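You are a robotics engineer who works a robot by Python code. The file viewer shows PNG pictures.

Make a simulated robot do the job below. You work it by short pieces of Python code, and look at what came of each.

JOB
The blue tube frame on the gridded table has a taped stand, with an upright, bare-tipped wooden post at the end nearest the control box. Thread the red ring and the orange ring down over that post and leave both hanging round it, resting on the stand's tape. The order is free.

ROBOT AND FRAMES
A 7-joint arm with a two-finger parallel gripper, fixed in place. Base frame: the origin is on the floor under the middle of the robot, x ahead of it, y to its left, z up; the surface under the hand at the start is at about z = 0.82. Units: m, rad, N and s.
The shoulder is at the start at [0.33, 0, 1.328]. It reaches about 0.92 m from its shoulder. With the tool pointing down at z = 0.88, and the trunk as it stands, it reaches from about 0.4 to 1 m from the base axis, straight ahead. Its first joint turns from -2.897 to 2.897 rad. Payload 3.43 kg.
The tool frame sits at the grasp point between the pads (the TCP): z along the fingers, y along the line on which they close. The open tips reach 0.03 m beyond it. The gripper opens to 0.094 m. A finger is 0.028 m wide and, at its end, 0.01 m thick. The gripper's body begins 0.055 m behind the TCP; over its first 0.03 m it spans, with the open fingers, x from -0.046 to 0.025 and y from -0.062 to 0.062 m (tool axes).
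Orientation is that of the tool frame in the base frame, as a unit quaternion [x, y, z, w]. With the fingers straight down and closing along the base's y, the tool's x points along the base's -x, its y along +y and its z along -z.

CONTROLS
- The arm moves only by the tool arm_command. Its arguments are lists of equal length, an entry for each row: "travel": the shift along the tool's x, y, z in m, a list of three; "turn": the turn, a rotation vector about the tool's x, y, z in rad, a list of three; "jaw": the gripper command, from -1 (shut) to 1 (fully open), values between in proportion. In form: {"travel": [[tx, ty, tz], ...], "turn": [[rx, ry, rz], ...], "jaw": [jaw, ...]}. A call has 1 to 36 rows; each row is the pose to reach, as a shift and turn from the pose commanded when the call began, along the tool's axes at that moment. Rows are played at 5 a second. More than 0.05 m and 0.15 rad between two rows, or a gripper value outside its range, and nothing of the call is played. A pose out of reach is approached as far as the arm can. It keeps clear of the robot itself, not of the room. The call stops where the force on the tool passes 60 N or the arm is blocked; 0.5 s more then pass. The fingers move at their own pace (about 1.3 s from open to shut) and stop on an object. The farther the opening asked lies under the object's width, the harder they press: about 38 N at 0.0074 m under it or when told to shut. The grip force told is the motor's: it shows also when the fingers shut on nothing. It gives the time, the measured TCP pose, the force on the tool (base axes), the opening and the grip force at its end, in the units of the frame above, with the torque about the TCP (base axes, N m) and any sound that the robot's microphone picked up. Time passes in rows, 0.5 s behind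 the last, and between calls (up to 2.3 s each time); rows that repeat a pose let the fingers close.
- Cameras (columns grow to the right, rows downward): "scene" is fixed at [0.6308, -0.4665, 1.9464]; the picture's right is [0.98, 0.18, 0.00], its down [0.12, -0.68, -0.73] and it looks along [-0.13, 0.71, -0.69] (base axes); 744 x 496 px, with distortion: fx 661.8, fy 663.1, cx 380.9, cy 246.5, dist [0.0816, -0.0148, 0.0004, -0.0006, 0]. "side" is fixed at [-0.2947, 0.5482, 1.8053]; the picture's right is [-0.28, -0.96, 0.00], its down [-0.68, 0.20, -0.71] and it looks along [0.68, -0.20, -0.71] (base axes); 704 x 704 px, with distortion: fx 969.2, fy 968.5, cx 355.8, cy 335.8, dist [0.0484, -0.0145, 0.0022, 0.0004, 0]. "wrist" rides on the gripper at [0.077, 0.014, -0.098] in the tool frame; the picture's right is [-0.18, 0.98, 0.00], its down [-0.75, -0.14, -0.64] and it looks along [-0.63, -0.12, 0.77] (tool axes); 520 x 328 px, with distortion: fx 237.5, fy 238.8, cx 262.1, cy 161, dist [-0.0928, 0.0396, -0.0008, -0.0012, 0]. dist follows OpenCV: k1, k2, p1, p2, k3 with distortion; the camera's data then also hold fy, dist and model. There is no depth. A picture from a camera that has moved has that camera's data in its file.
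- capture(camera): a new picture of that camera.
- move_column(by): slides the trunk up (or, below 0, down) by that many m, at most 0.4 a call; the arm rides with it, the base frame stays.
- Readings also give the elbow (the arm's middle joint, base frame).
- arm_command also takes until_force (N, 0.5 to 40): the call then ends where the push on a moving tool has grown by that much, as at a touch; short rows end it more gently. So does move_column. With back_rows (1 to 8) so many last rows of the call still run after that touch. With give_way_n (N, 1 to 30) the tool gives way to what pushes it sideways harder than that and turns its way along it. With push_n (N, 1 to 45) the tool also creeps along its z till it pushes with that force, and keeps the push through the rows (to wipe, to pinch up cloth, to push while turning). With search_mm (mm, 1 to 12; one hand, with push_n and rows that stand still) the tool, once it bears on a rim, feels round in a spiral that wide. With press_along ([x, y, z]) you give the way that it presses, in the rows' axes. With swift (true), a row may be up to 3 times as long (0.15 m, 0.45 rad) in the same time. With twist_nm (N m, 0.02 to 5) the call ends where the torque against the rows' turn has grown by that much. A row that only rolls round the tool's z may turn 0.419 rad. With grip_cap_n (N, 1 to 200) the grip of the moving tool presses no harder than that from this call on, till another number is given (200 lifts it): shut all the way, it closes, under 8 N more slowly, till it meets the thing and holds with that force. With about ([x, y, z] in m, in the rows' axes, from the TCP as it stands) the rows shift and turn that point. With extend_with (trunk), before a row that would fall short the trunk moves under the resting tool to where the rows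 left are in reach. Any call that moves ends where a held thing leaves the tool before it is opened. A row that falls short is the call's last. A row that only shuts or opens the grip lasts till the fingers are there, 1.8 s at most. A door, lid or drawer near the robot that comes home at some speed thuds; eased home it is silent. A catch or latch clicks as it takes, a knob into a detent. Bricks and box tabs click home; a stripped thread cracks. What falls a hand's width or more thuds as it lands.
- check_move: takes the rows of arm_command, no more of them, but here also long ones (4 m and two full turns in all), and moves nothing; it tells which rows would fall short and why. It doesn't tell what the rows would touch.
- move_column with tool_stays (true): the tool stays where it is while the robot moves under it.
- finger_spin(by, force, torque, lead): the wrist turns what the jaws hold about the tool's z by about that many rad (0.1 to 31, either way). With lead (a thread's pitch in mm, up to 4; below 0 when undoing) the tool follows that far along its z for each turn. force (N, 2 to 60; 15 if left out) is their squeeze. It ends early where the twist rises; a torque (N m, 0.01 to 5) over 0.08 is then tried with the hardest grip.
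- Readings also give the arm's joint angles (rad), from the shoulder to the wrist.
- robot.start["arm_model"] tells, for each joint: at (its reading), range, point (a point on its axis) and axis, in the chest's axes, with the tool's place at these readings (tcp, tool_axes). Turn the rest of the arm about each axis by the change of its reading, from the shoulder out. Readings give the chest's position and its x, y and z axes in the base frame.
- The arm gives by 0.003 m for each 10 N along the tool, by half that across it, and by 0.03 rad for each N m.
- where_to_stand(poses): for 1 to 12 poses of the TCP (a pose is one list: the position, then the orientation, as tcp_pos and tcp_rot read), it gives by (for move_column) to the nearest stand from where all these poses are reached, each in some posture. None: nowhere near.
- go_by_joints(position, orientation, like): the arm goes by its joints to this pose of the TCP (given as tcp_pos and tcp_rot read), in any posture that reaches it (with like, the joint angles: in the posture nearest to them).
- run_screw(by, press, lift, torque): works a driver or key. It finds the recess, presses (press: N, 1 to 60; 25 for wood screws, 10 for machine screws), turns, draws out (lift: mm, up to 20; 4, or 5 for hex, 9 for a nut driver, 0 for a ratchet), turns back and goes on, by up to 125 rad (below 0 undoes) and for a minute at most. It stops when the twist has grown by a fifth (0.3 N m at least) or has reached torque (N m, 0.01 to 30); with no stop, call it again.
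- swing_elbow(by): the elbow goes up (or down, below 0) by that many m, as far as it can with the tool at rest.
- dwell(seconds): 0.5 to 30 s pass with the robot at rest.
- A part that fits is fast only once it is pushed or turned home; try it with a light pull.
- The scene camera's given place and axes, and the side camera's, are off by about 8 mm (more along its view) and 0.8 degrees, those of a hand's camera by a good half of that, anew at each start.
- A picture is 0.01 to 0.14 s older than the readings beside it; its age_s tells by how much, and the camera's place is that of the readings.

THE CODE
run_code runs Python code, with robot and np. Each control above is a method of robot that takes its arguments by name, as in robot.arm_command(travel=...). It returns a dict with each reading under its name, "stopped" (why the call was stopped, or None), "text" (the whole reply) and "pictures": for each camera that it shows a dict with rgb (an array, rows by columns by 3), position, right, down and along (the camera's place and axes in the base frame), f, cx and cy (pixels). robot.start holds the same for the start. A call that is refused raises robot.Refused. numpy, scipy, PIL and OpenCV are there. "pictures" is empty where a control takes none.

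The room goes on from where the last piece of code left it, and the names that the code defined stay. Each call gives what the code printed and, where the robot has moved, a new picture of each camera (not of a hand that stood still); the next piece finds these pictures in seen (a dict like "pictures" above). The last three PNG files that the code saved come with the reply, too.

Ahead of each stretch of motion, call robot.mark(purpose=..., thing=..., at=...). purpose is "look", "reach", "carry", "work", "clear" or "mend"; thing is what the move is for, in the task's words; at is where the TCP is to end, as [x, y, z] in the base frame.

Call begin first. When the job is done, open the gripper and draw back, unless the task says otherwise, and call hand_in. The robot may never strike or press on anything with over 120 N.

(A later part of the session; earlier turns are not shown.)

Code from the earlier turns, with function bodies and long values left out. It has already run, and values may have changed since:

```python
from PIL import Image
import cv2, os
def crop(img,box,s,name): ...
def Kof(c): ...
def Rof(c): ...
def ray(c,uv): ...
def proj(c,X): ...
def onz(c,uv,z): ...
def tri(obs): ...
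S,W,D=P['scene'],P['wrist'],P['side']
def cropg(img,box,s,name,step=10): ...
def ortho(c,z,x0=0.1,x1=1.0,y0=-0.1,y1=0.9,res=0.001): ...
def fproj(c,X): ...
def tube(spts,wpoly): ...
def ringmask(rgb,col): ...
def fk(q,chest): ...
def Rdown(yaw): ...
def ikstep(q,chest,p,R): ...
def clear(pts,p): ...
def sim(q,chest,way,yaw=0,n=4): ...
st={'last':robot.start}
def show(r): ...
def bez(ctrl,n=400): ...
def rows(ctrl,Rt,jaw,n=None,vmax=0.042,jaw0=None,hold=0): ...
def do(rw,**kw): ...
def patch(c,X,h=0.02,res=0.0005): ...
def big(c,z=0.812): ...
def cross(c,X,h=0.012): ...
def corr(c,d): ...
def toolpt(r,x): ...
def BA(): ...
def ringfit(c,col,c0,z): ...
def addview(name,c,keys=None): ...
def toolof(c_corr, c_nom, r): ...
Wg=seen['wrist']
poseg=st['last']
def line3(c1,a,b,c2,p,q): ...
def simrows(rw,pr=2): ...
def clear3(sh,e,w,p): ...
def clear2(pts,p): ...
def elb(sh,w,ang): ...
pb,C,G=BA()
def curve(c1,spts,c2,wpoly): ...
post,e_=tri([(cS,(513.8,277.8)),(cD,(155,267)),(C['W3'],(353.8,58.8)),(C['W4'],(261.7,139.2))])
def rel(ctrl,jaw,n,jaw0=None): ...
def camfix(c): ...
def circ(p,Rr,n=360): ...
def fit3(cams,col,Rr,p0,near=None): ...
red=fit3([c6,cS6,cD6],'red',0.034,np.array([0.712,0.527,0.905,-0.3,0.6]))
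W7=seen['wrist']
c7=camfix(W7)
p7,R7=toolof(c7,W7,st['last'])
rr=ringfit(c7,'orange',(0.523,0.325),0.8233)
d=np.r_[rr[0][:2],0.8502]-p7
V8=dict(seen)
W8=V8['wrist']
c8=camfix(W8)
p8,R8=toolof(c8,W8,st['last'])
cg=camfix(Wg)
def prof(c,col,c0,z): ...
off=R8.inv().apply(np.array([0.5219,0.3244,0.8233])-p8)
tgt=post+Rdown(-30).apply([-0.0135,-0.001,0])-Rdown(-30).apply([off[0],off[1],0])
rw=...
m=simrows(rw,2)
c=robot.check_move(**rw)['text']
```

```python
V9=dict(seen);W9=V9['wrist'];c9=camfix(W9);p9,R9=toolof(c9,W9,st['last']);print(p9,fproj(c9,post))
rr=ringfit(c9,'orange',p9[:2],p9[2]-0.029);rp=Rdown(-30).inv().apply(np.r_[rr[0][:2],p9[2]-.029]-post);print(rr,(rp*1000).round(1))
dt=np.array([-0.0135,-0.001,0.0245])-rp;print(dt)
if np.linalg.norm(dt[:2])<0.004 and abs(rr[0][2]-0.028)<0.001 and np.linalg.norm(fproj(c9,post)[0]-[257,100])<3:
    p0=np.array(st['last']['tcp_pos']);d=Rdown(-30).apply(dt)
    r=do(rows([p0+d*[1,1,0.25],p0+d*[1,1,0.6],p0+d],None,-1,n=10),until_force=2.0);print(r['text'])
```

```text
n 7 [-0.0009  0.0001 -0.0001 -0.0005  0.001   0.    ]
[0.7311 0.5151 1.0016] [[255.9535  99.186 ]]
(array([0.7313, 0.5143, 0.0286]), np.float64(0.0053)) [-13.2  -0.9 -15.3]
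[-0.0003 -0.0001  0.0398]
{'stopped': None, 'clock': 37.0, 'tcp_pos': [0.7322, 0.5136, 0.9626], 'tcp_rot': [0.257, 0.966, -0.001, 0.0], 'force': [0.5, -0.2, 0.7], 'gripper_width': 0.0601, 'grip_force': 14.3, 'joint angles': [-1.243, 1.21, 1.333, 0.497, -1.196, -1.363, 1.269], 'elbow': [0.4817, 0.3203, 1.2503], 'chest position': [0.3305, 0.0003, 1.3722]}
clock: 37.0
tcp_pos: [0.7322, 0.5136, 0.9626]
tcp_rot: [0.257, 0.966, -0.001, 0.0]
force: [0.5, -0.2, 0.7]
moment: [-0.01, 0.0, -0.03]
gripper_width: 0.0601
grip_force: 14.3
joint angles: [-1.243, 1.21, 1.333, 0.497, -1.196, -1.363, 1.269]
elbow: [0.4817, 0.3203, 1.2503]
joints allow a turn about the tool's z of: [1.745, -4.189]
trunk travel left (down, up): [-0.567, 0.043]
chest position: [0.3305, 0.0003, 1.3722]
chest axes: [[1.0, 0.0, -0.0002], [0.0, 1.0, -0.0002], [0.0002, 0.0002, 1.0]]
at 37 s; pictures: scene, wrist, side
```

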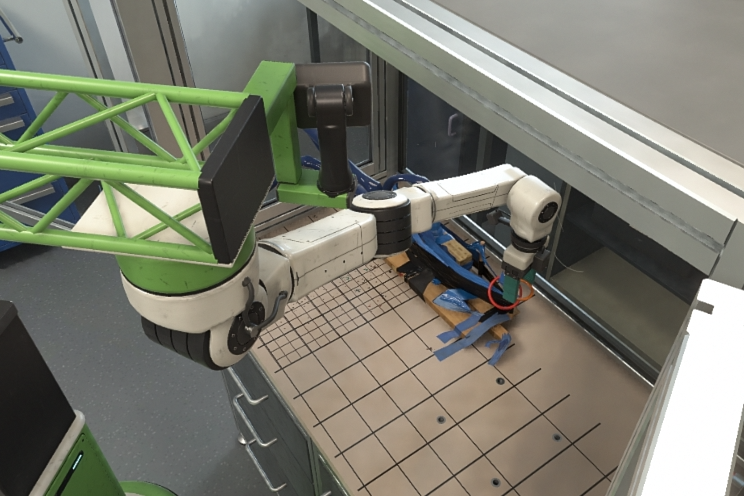

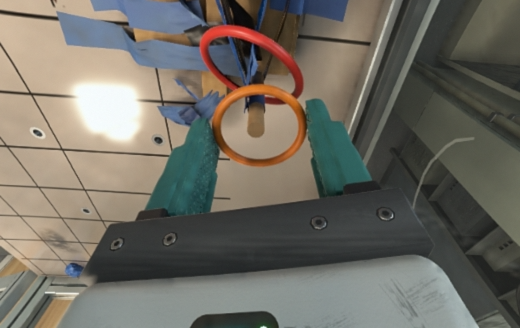

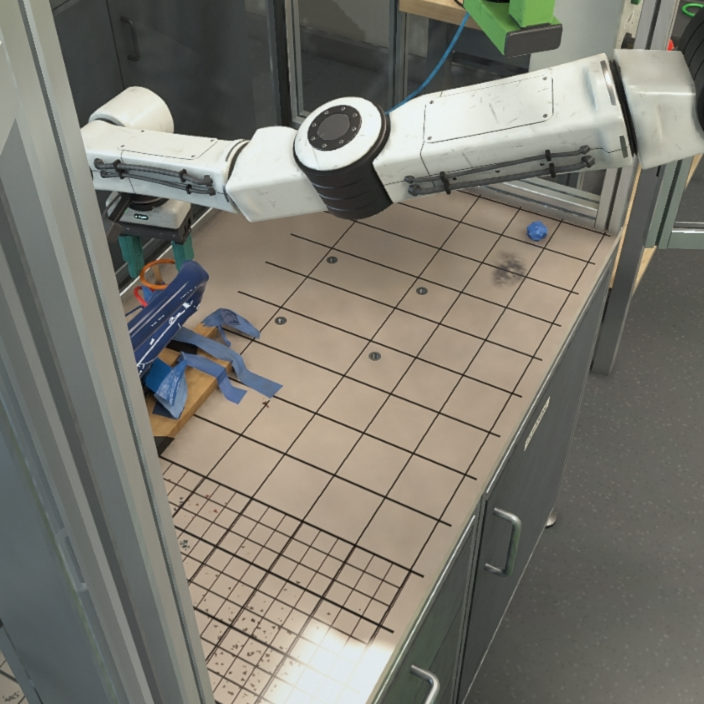

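```python
cropg(seen['wrist']['rgb'],(170,10,350,190),6,'a.png',10)
robot.mark(purpose='clear',thing='orange ring',at=[0.715,0.44,1.08])
r=do(dict(travel=[[0,0,0]],turn=[[0,0,0]],jaw=[1]));print(r['text'])
```

```text
{'stopped': None, 'clock': 38.0, 'tcp_pos': [0.7316, 0.5145, 0.962], 'tcp_rot': [0.258, 0.966, -0.001, 0.0], 'force': [-0.6, 0.1, -0.1], 'gripper_width': 0.094, 'grip_force': 0.1, 'joint angles': [-1.244, 1.21, 1.335, 0.503, -1.196, -1.363, 1.269], 'elbow': [0.4767, 0.3188, 1.2489], 'chest position': [0.3304, 0.0003, 1.3722]}
clock: 38.0
tcp_pos: [0.7316, 0.5145, 0.962]
tcp_rot: [0.258, 0.966, -0.001, 0.0]
force: [-0.6, 0.1, -0.1]
mean force: [0.06, 0.05, -0.04]
moment: [0.04, -0.01, -0.02]
gripper_width: 0.094
grip_force: 0.1
joint angles: [-1.244, 1.21, 1.335, 0.503, -1.196, -1.363, 1.269]
elbow: [0.4767, 0.3188, 1.2489]
joints allow a turn about the tool's z of: [1.745, -4.189]
trunk travel left (down, up): [-0.567, 0.043]
chest position: [0.3304, 0.0003, 1.3722]
chest axes: [[1.0, 0.0, -0.0002], [0.0, 1.0, -0.0002], [0.0002, 0.0002, 1.0]]
at 38 s; pictures: scene, wrist, side, a.png
```

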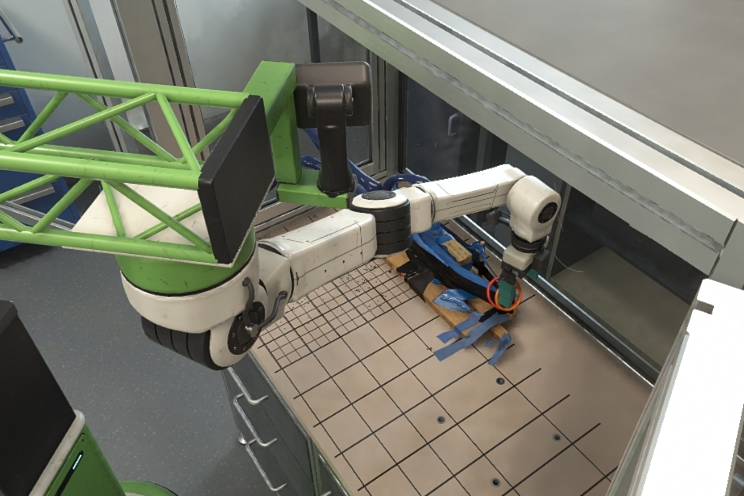

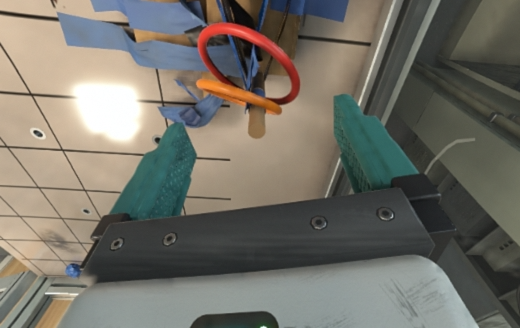

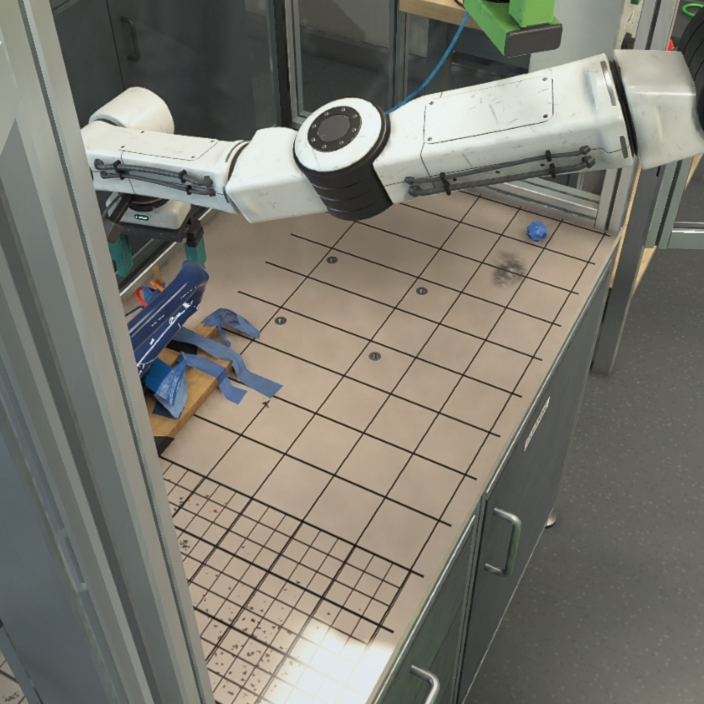

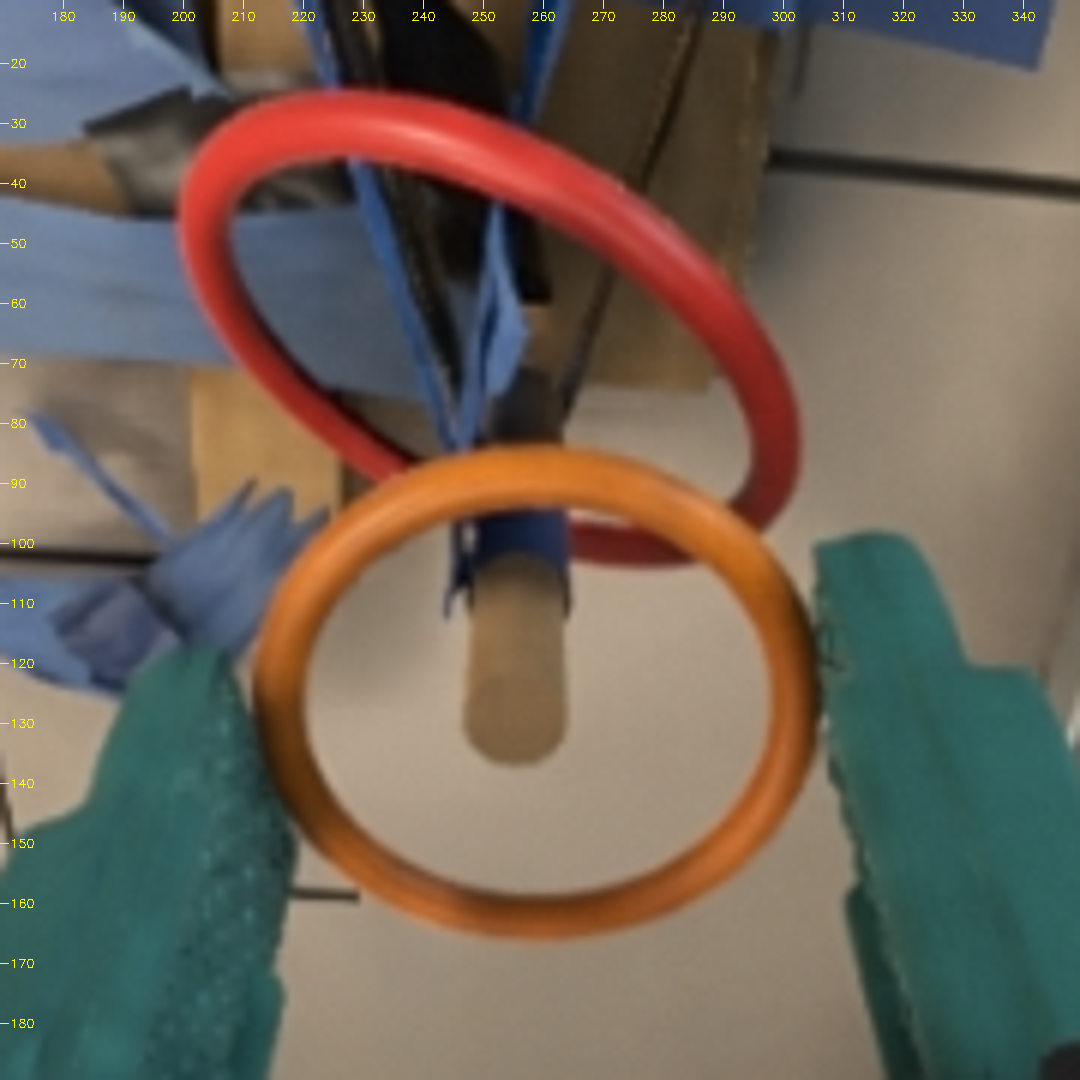

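```python
V10=dict(seen)
robot.mark(purpose='clear',thing='orange ring',at=[0.72,0.475,1.11])
rw=rows([[0.7316,0.5145,1.03],[0.728,0.505,1.07],[0.72,0.475,1.11]],None,1,n=7)
m=simrows(rw,0);c=robot.check_move(**rw)['text'];print(m,c)
if m>0.03 and 'every row' in c: r=do(rw);print(r['text'])
```

```text
0.06394555620052751 every row is in reach
{'stopped': None, 'clock': 39.9, 'tcp_pos': [0.7195, 0.4758, 1.1112], 'tcp_rot': [0.257, 0.966, -0.001, 0.0], 'force': [0.7, 0.4, 0.4], 'gripper_width': 0.094, 'grip_force': 0.1, 'joint angles': [-1.449, 1.37, 1.372, 1.03, -1.297, -1.634, 0.97], 'elbow': [0.4109, 0.3615, 1.3055], 'chest position': [0.3299, -0.0004, 1.3723]}
clock: 39.9
tcp_pos: [0.7195, 0.4758, 1.1112]
tcp_rot: [0.257, 0.966, -0.001, 0.0]
force: [0.7, 0.4, 0.4]
moment: [-0.01, 0.02, 0.01]
gripper_width: 0.094
grip_force: 0.1
joint angles: [-1.449, 1.37, 1.372, 1.03, -1.297, -1.634, 0.97]
elbow: [0.4109, 0.3615, 1.3055]
joints allow a turn about the tool's z of: [1.92, -4.014]
trunk travel left (down, up): [-0.567, 0.043]
chest position: [0.3299, -0.0004, 1.3723]
chest axes: [[1.0, 0.0, -0.0001], [0.0, 1.0, -0.0002], [0.0001, 0.0002, 1.0]]
at 40 s; pictures: scene, wrist, side
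```

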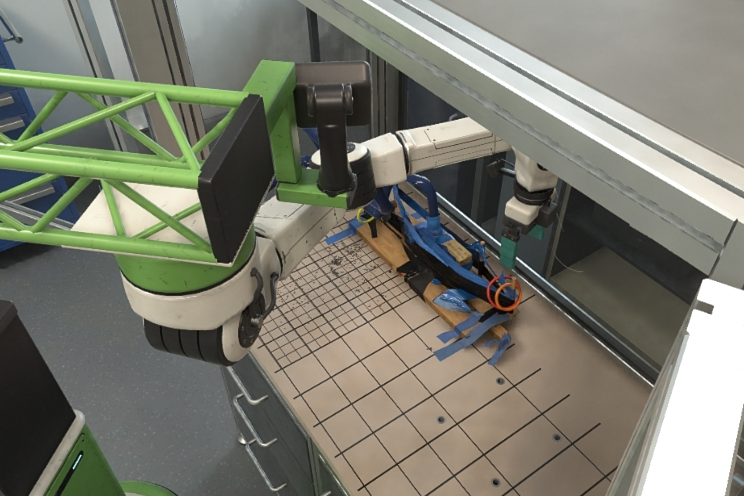

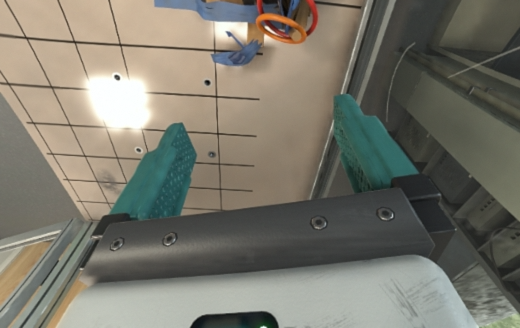

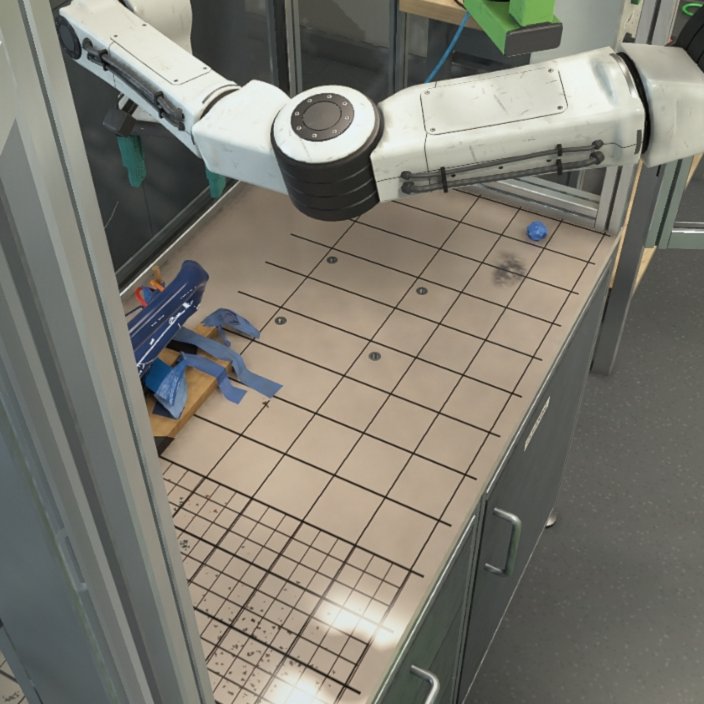

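```python
V11=dict(seen);c10=camfix(V10['wrist']);c11=camfix(V11['wrist']);cS11=corr(V11['scene'],pb[:6]);cD11=corr(V11['side'],pb[6:12])
red2=fit3([c10,c11,cS11],'red',0.034,red,near=0.007)
o0=np.r_[tri([(cS11,(509,296)),(c10,(238,96)),(c11,(281,29))])[0],-0.4,0.75]
org=fit3([c10,c11,cS11],'orange',0.028,o0,near=0.008);org=fit3([c10,c11,cS11],'orange',0.028,org,near=0.005)
cropg(V11['scene']['rgb'],(470,255,545,330),12,'a.png',10)
cropg(V11['wrist']['rgb'],(235,0,345,70),7,'t1.png',10);cropg(V10['wrist']['rgb'],(180,10,334,150),5,'t2.png',10)
Image.fromarray(np.vstack([np.array(Image.open('t1.png')),np.array(Image.open('t2.png'))])).save('b.png');os.remove('t1.png');os.remove('t2.png')
A=np.hstack([D['rgb'][250:370,115:235],V11['side']['rgb'][250:370,115:235]]);B=np.hstack([S['rgb'][170:290,340:460],V11['scene']['rgb'][170:290,340:460]])
Image.fromarray(np.vstack([A,B])).resize((1200,1200),Image.BICUBIC).save('c.png')
```

```text
n 5 [ 0.0003 -0.0007 -0.0006 -0.0011 -0.0009  0.0005]
n 8 [ 0.0005 -0.0001 -0.0014 -0.0016  0.0005 -0.0025]
red centre [0.7046 0.5266 0.9064] tilt 43.3 rms 0.0021 post axis crosses ring plane at z 0.8988 dist from centre 0.018 z range 0.883 0.9297
[[ 46.  42.  36.  27.  17.   6.  -3. -10. -14. -14. -10.  -4.   5.  15.  26.  35.  42.  46.]
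 [ -8.   2.  11.  19.  24.  26.  24.  19.  11.   1.  -9. -19. -26. -31. -33. -31. -26. -18.]
 [ 35.  30.  28.  28.  31.  37.  44.  52.  60.  67.  72.  74.  74.  71.  65.  58.  50.  42.]]
orange centre [0.7136 0.511  0.9108] tilt 58.9 rms 0.0024 post axis crosses ring plane at z 0.9207 dist from centre 0.0161 z range 0.8868 0.9347
[[ 18.  15.  10.   4.  -2.  -9. -14. -17. -18. -18. -14. -10.  -3.   3.   9.  14.  18.  19.]
 [-18. -10.  -1.   6.  11.  13.  12.   8.   1.  -7. -15. -24. -31. -36. -38. -37. -33. -27.]
 [ 26.  23.  23.  26.  31.  38.  46.  55.  62.  67.  70.  70.  67.  62.  55.  47.  38.  31.]]
orange centre [0.7139 0.5111 0.9104] tilt 60.0 rms 0.0021 post axis crosses ring plane at z 0.9212 dist from centre 0.0164 z range 0.8862 0.9347
[[ 18.  15.  10.   4.  -3.  -9. -14. -17. -19. -17. -14.  -9.  -3.   3.   9.  14.  18.  19.]
 [-19. -10.  -2.   6.  10.  13.  12.   8.   2.  -6. -15. -23. -30. -35. -37. -37. -33. -27.]
 [ 26.  23.  23.  26.  31.  38.  46.  55.  62.  68.  71.  71.  68.  63.  56.  47.  39.  32.]]
at 40 s; pictures: a.png, b.png, c.png
```

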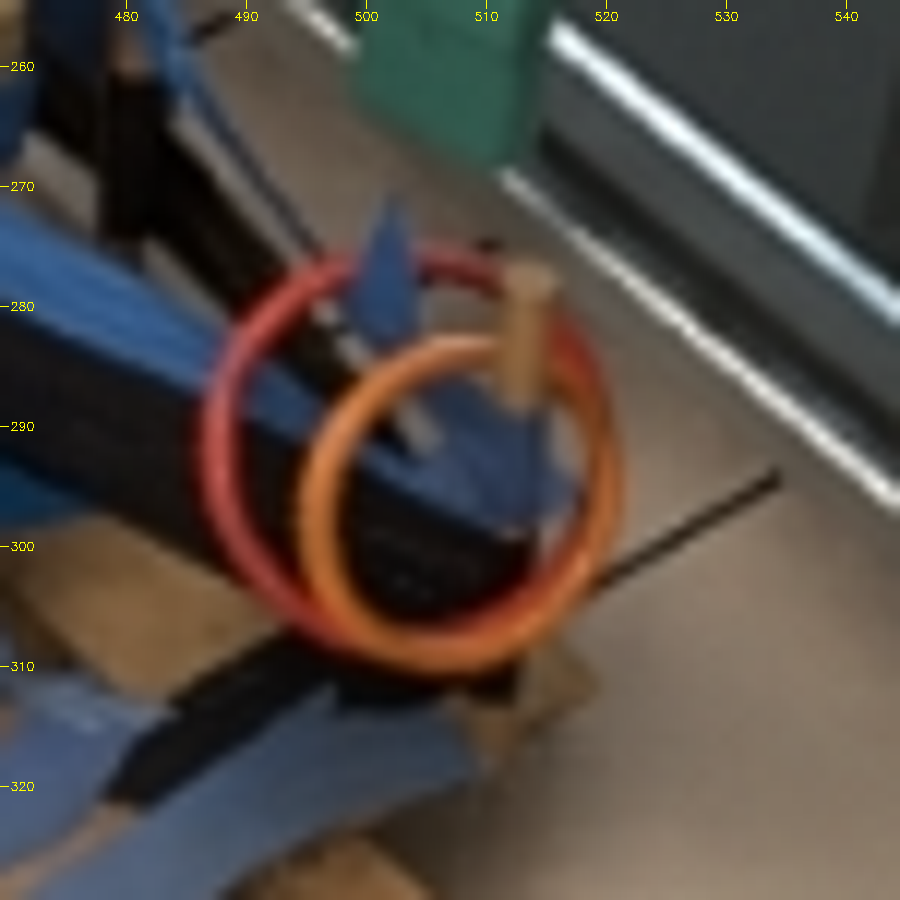

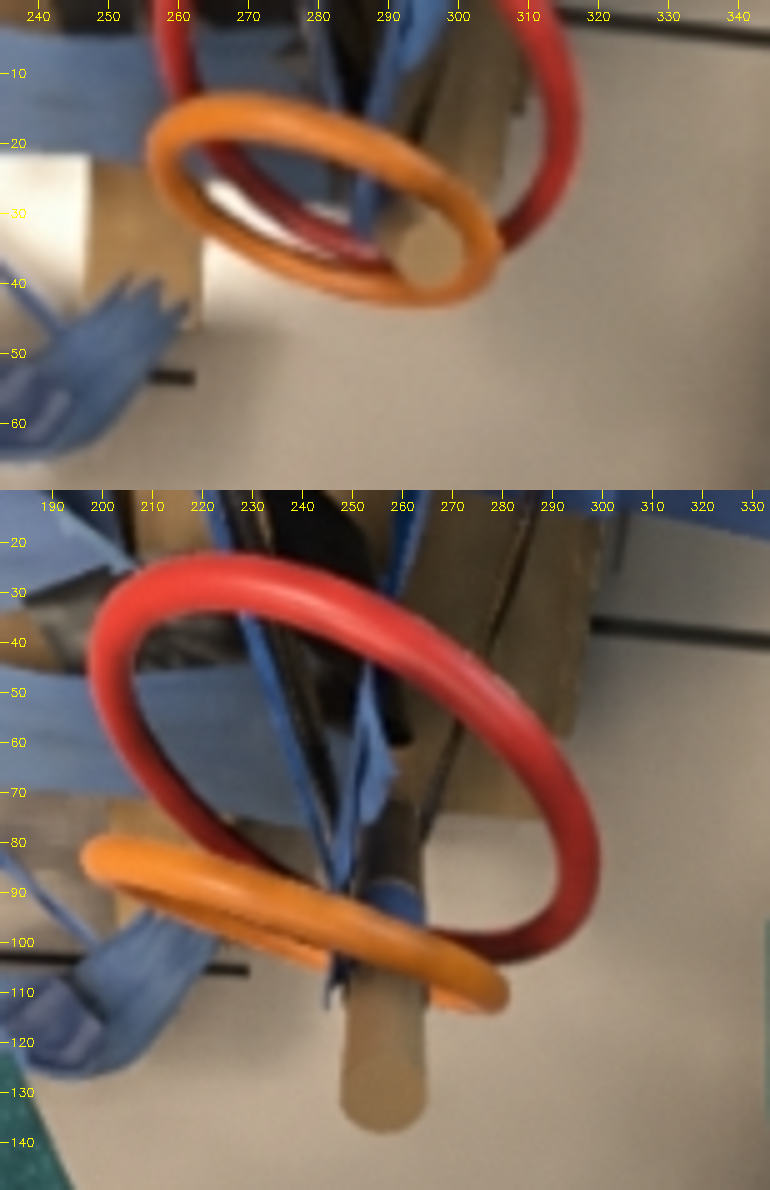

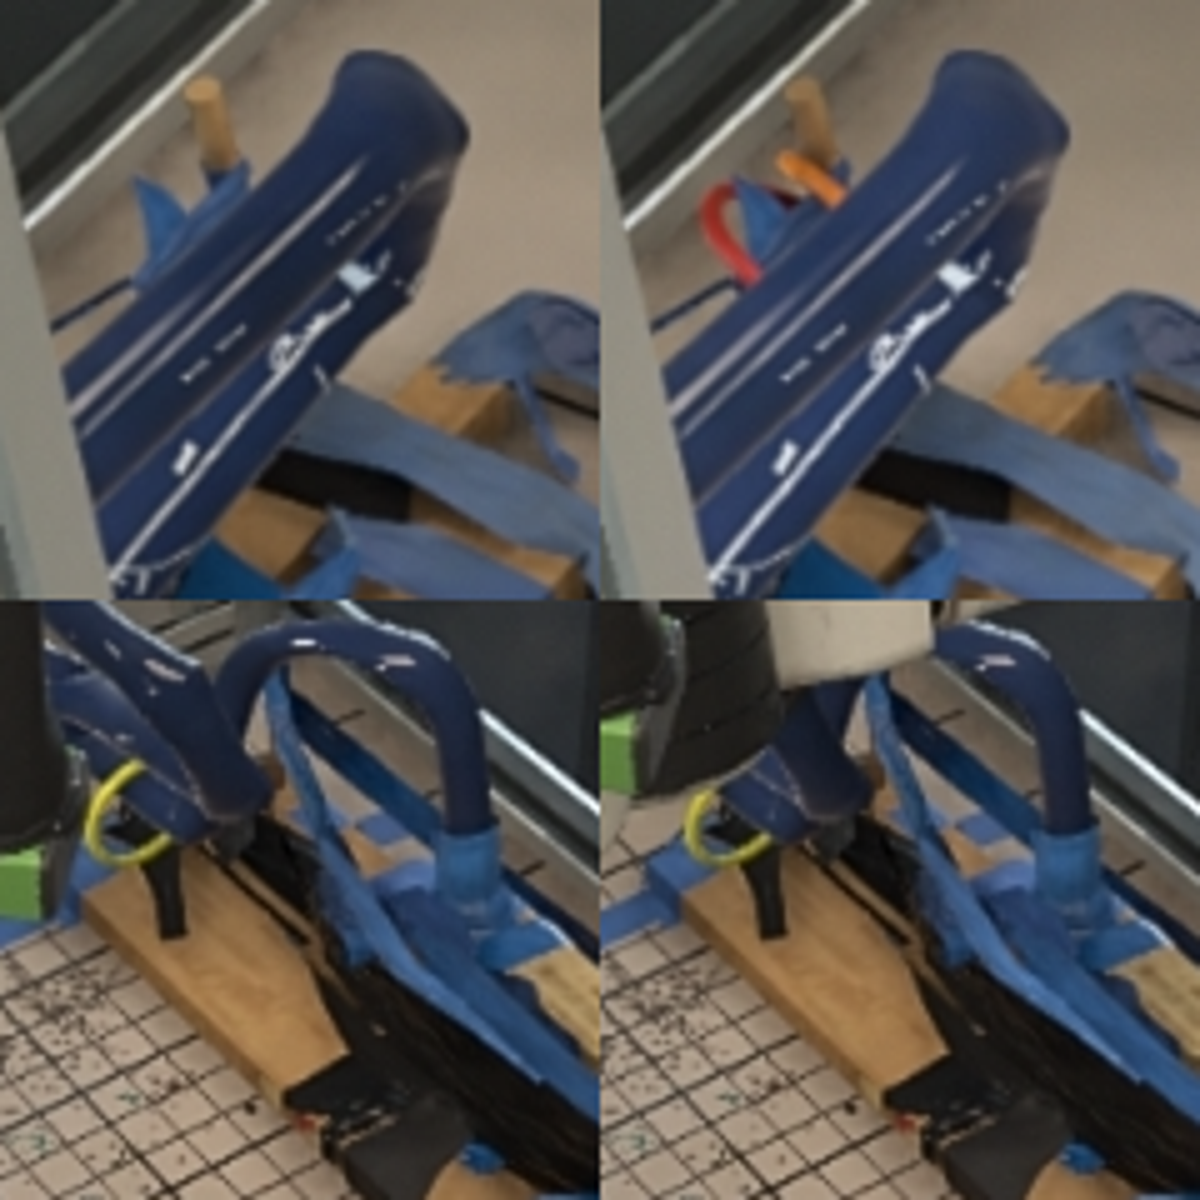

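Request:
hand_in()

```text
Handed in.
```

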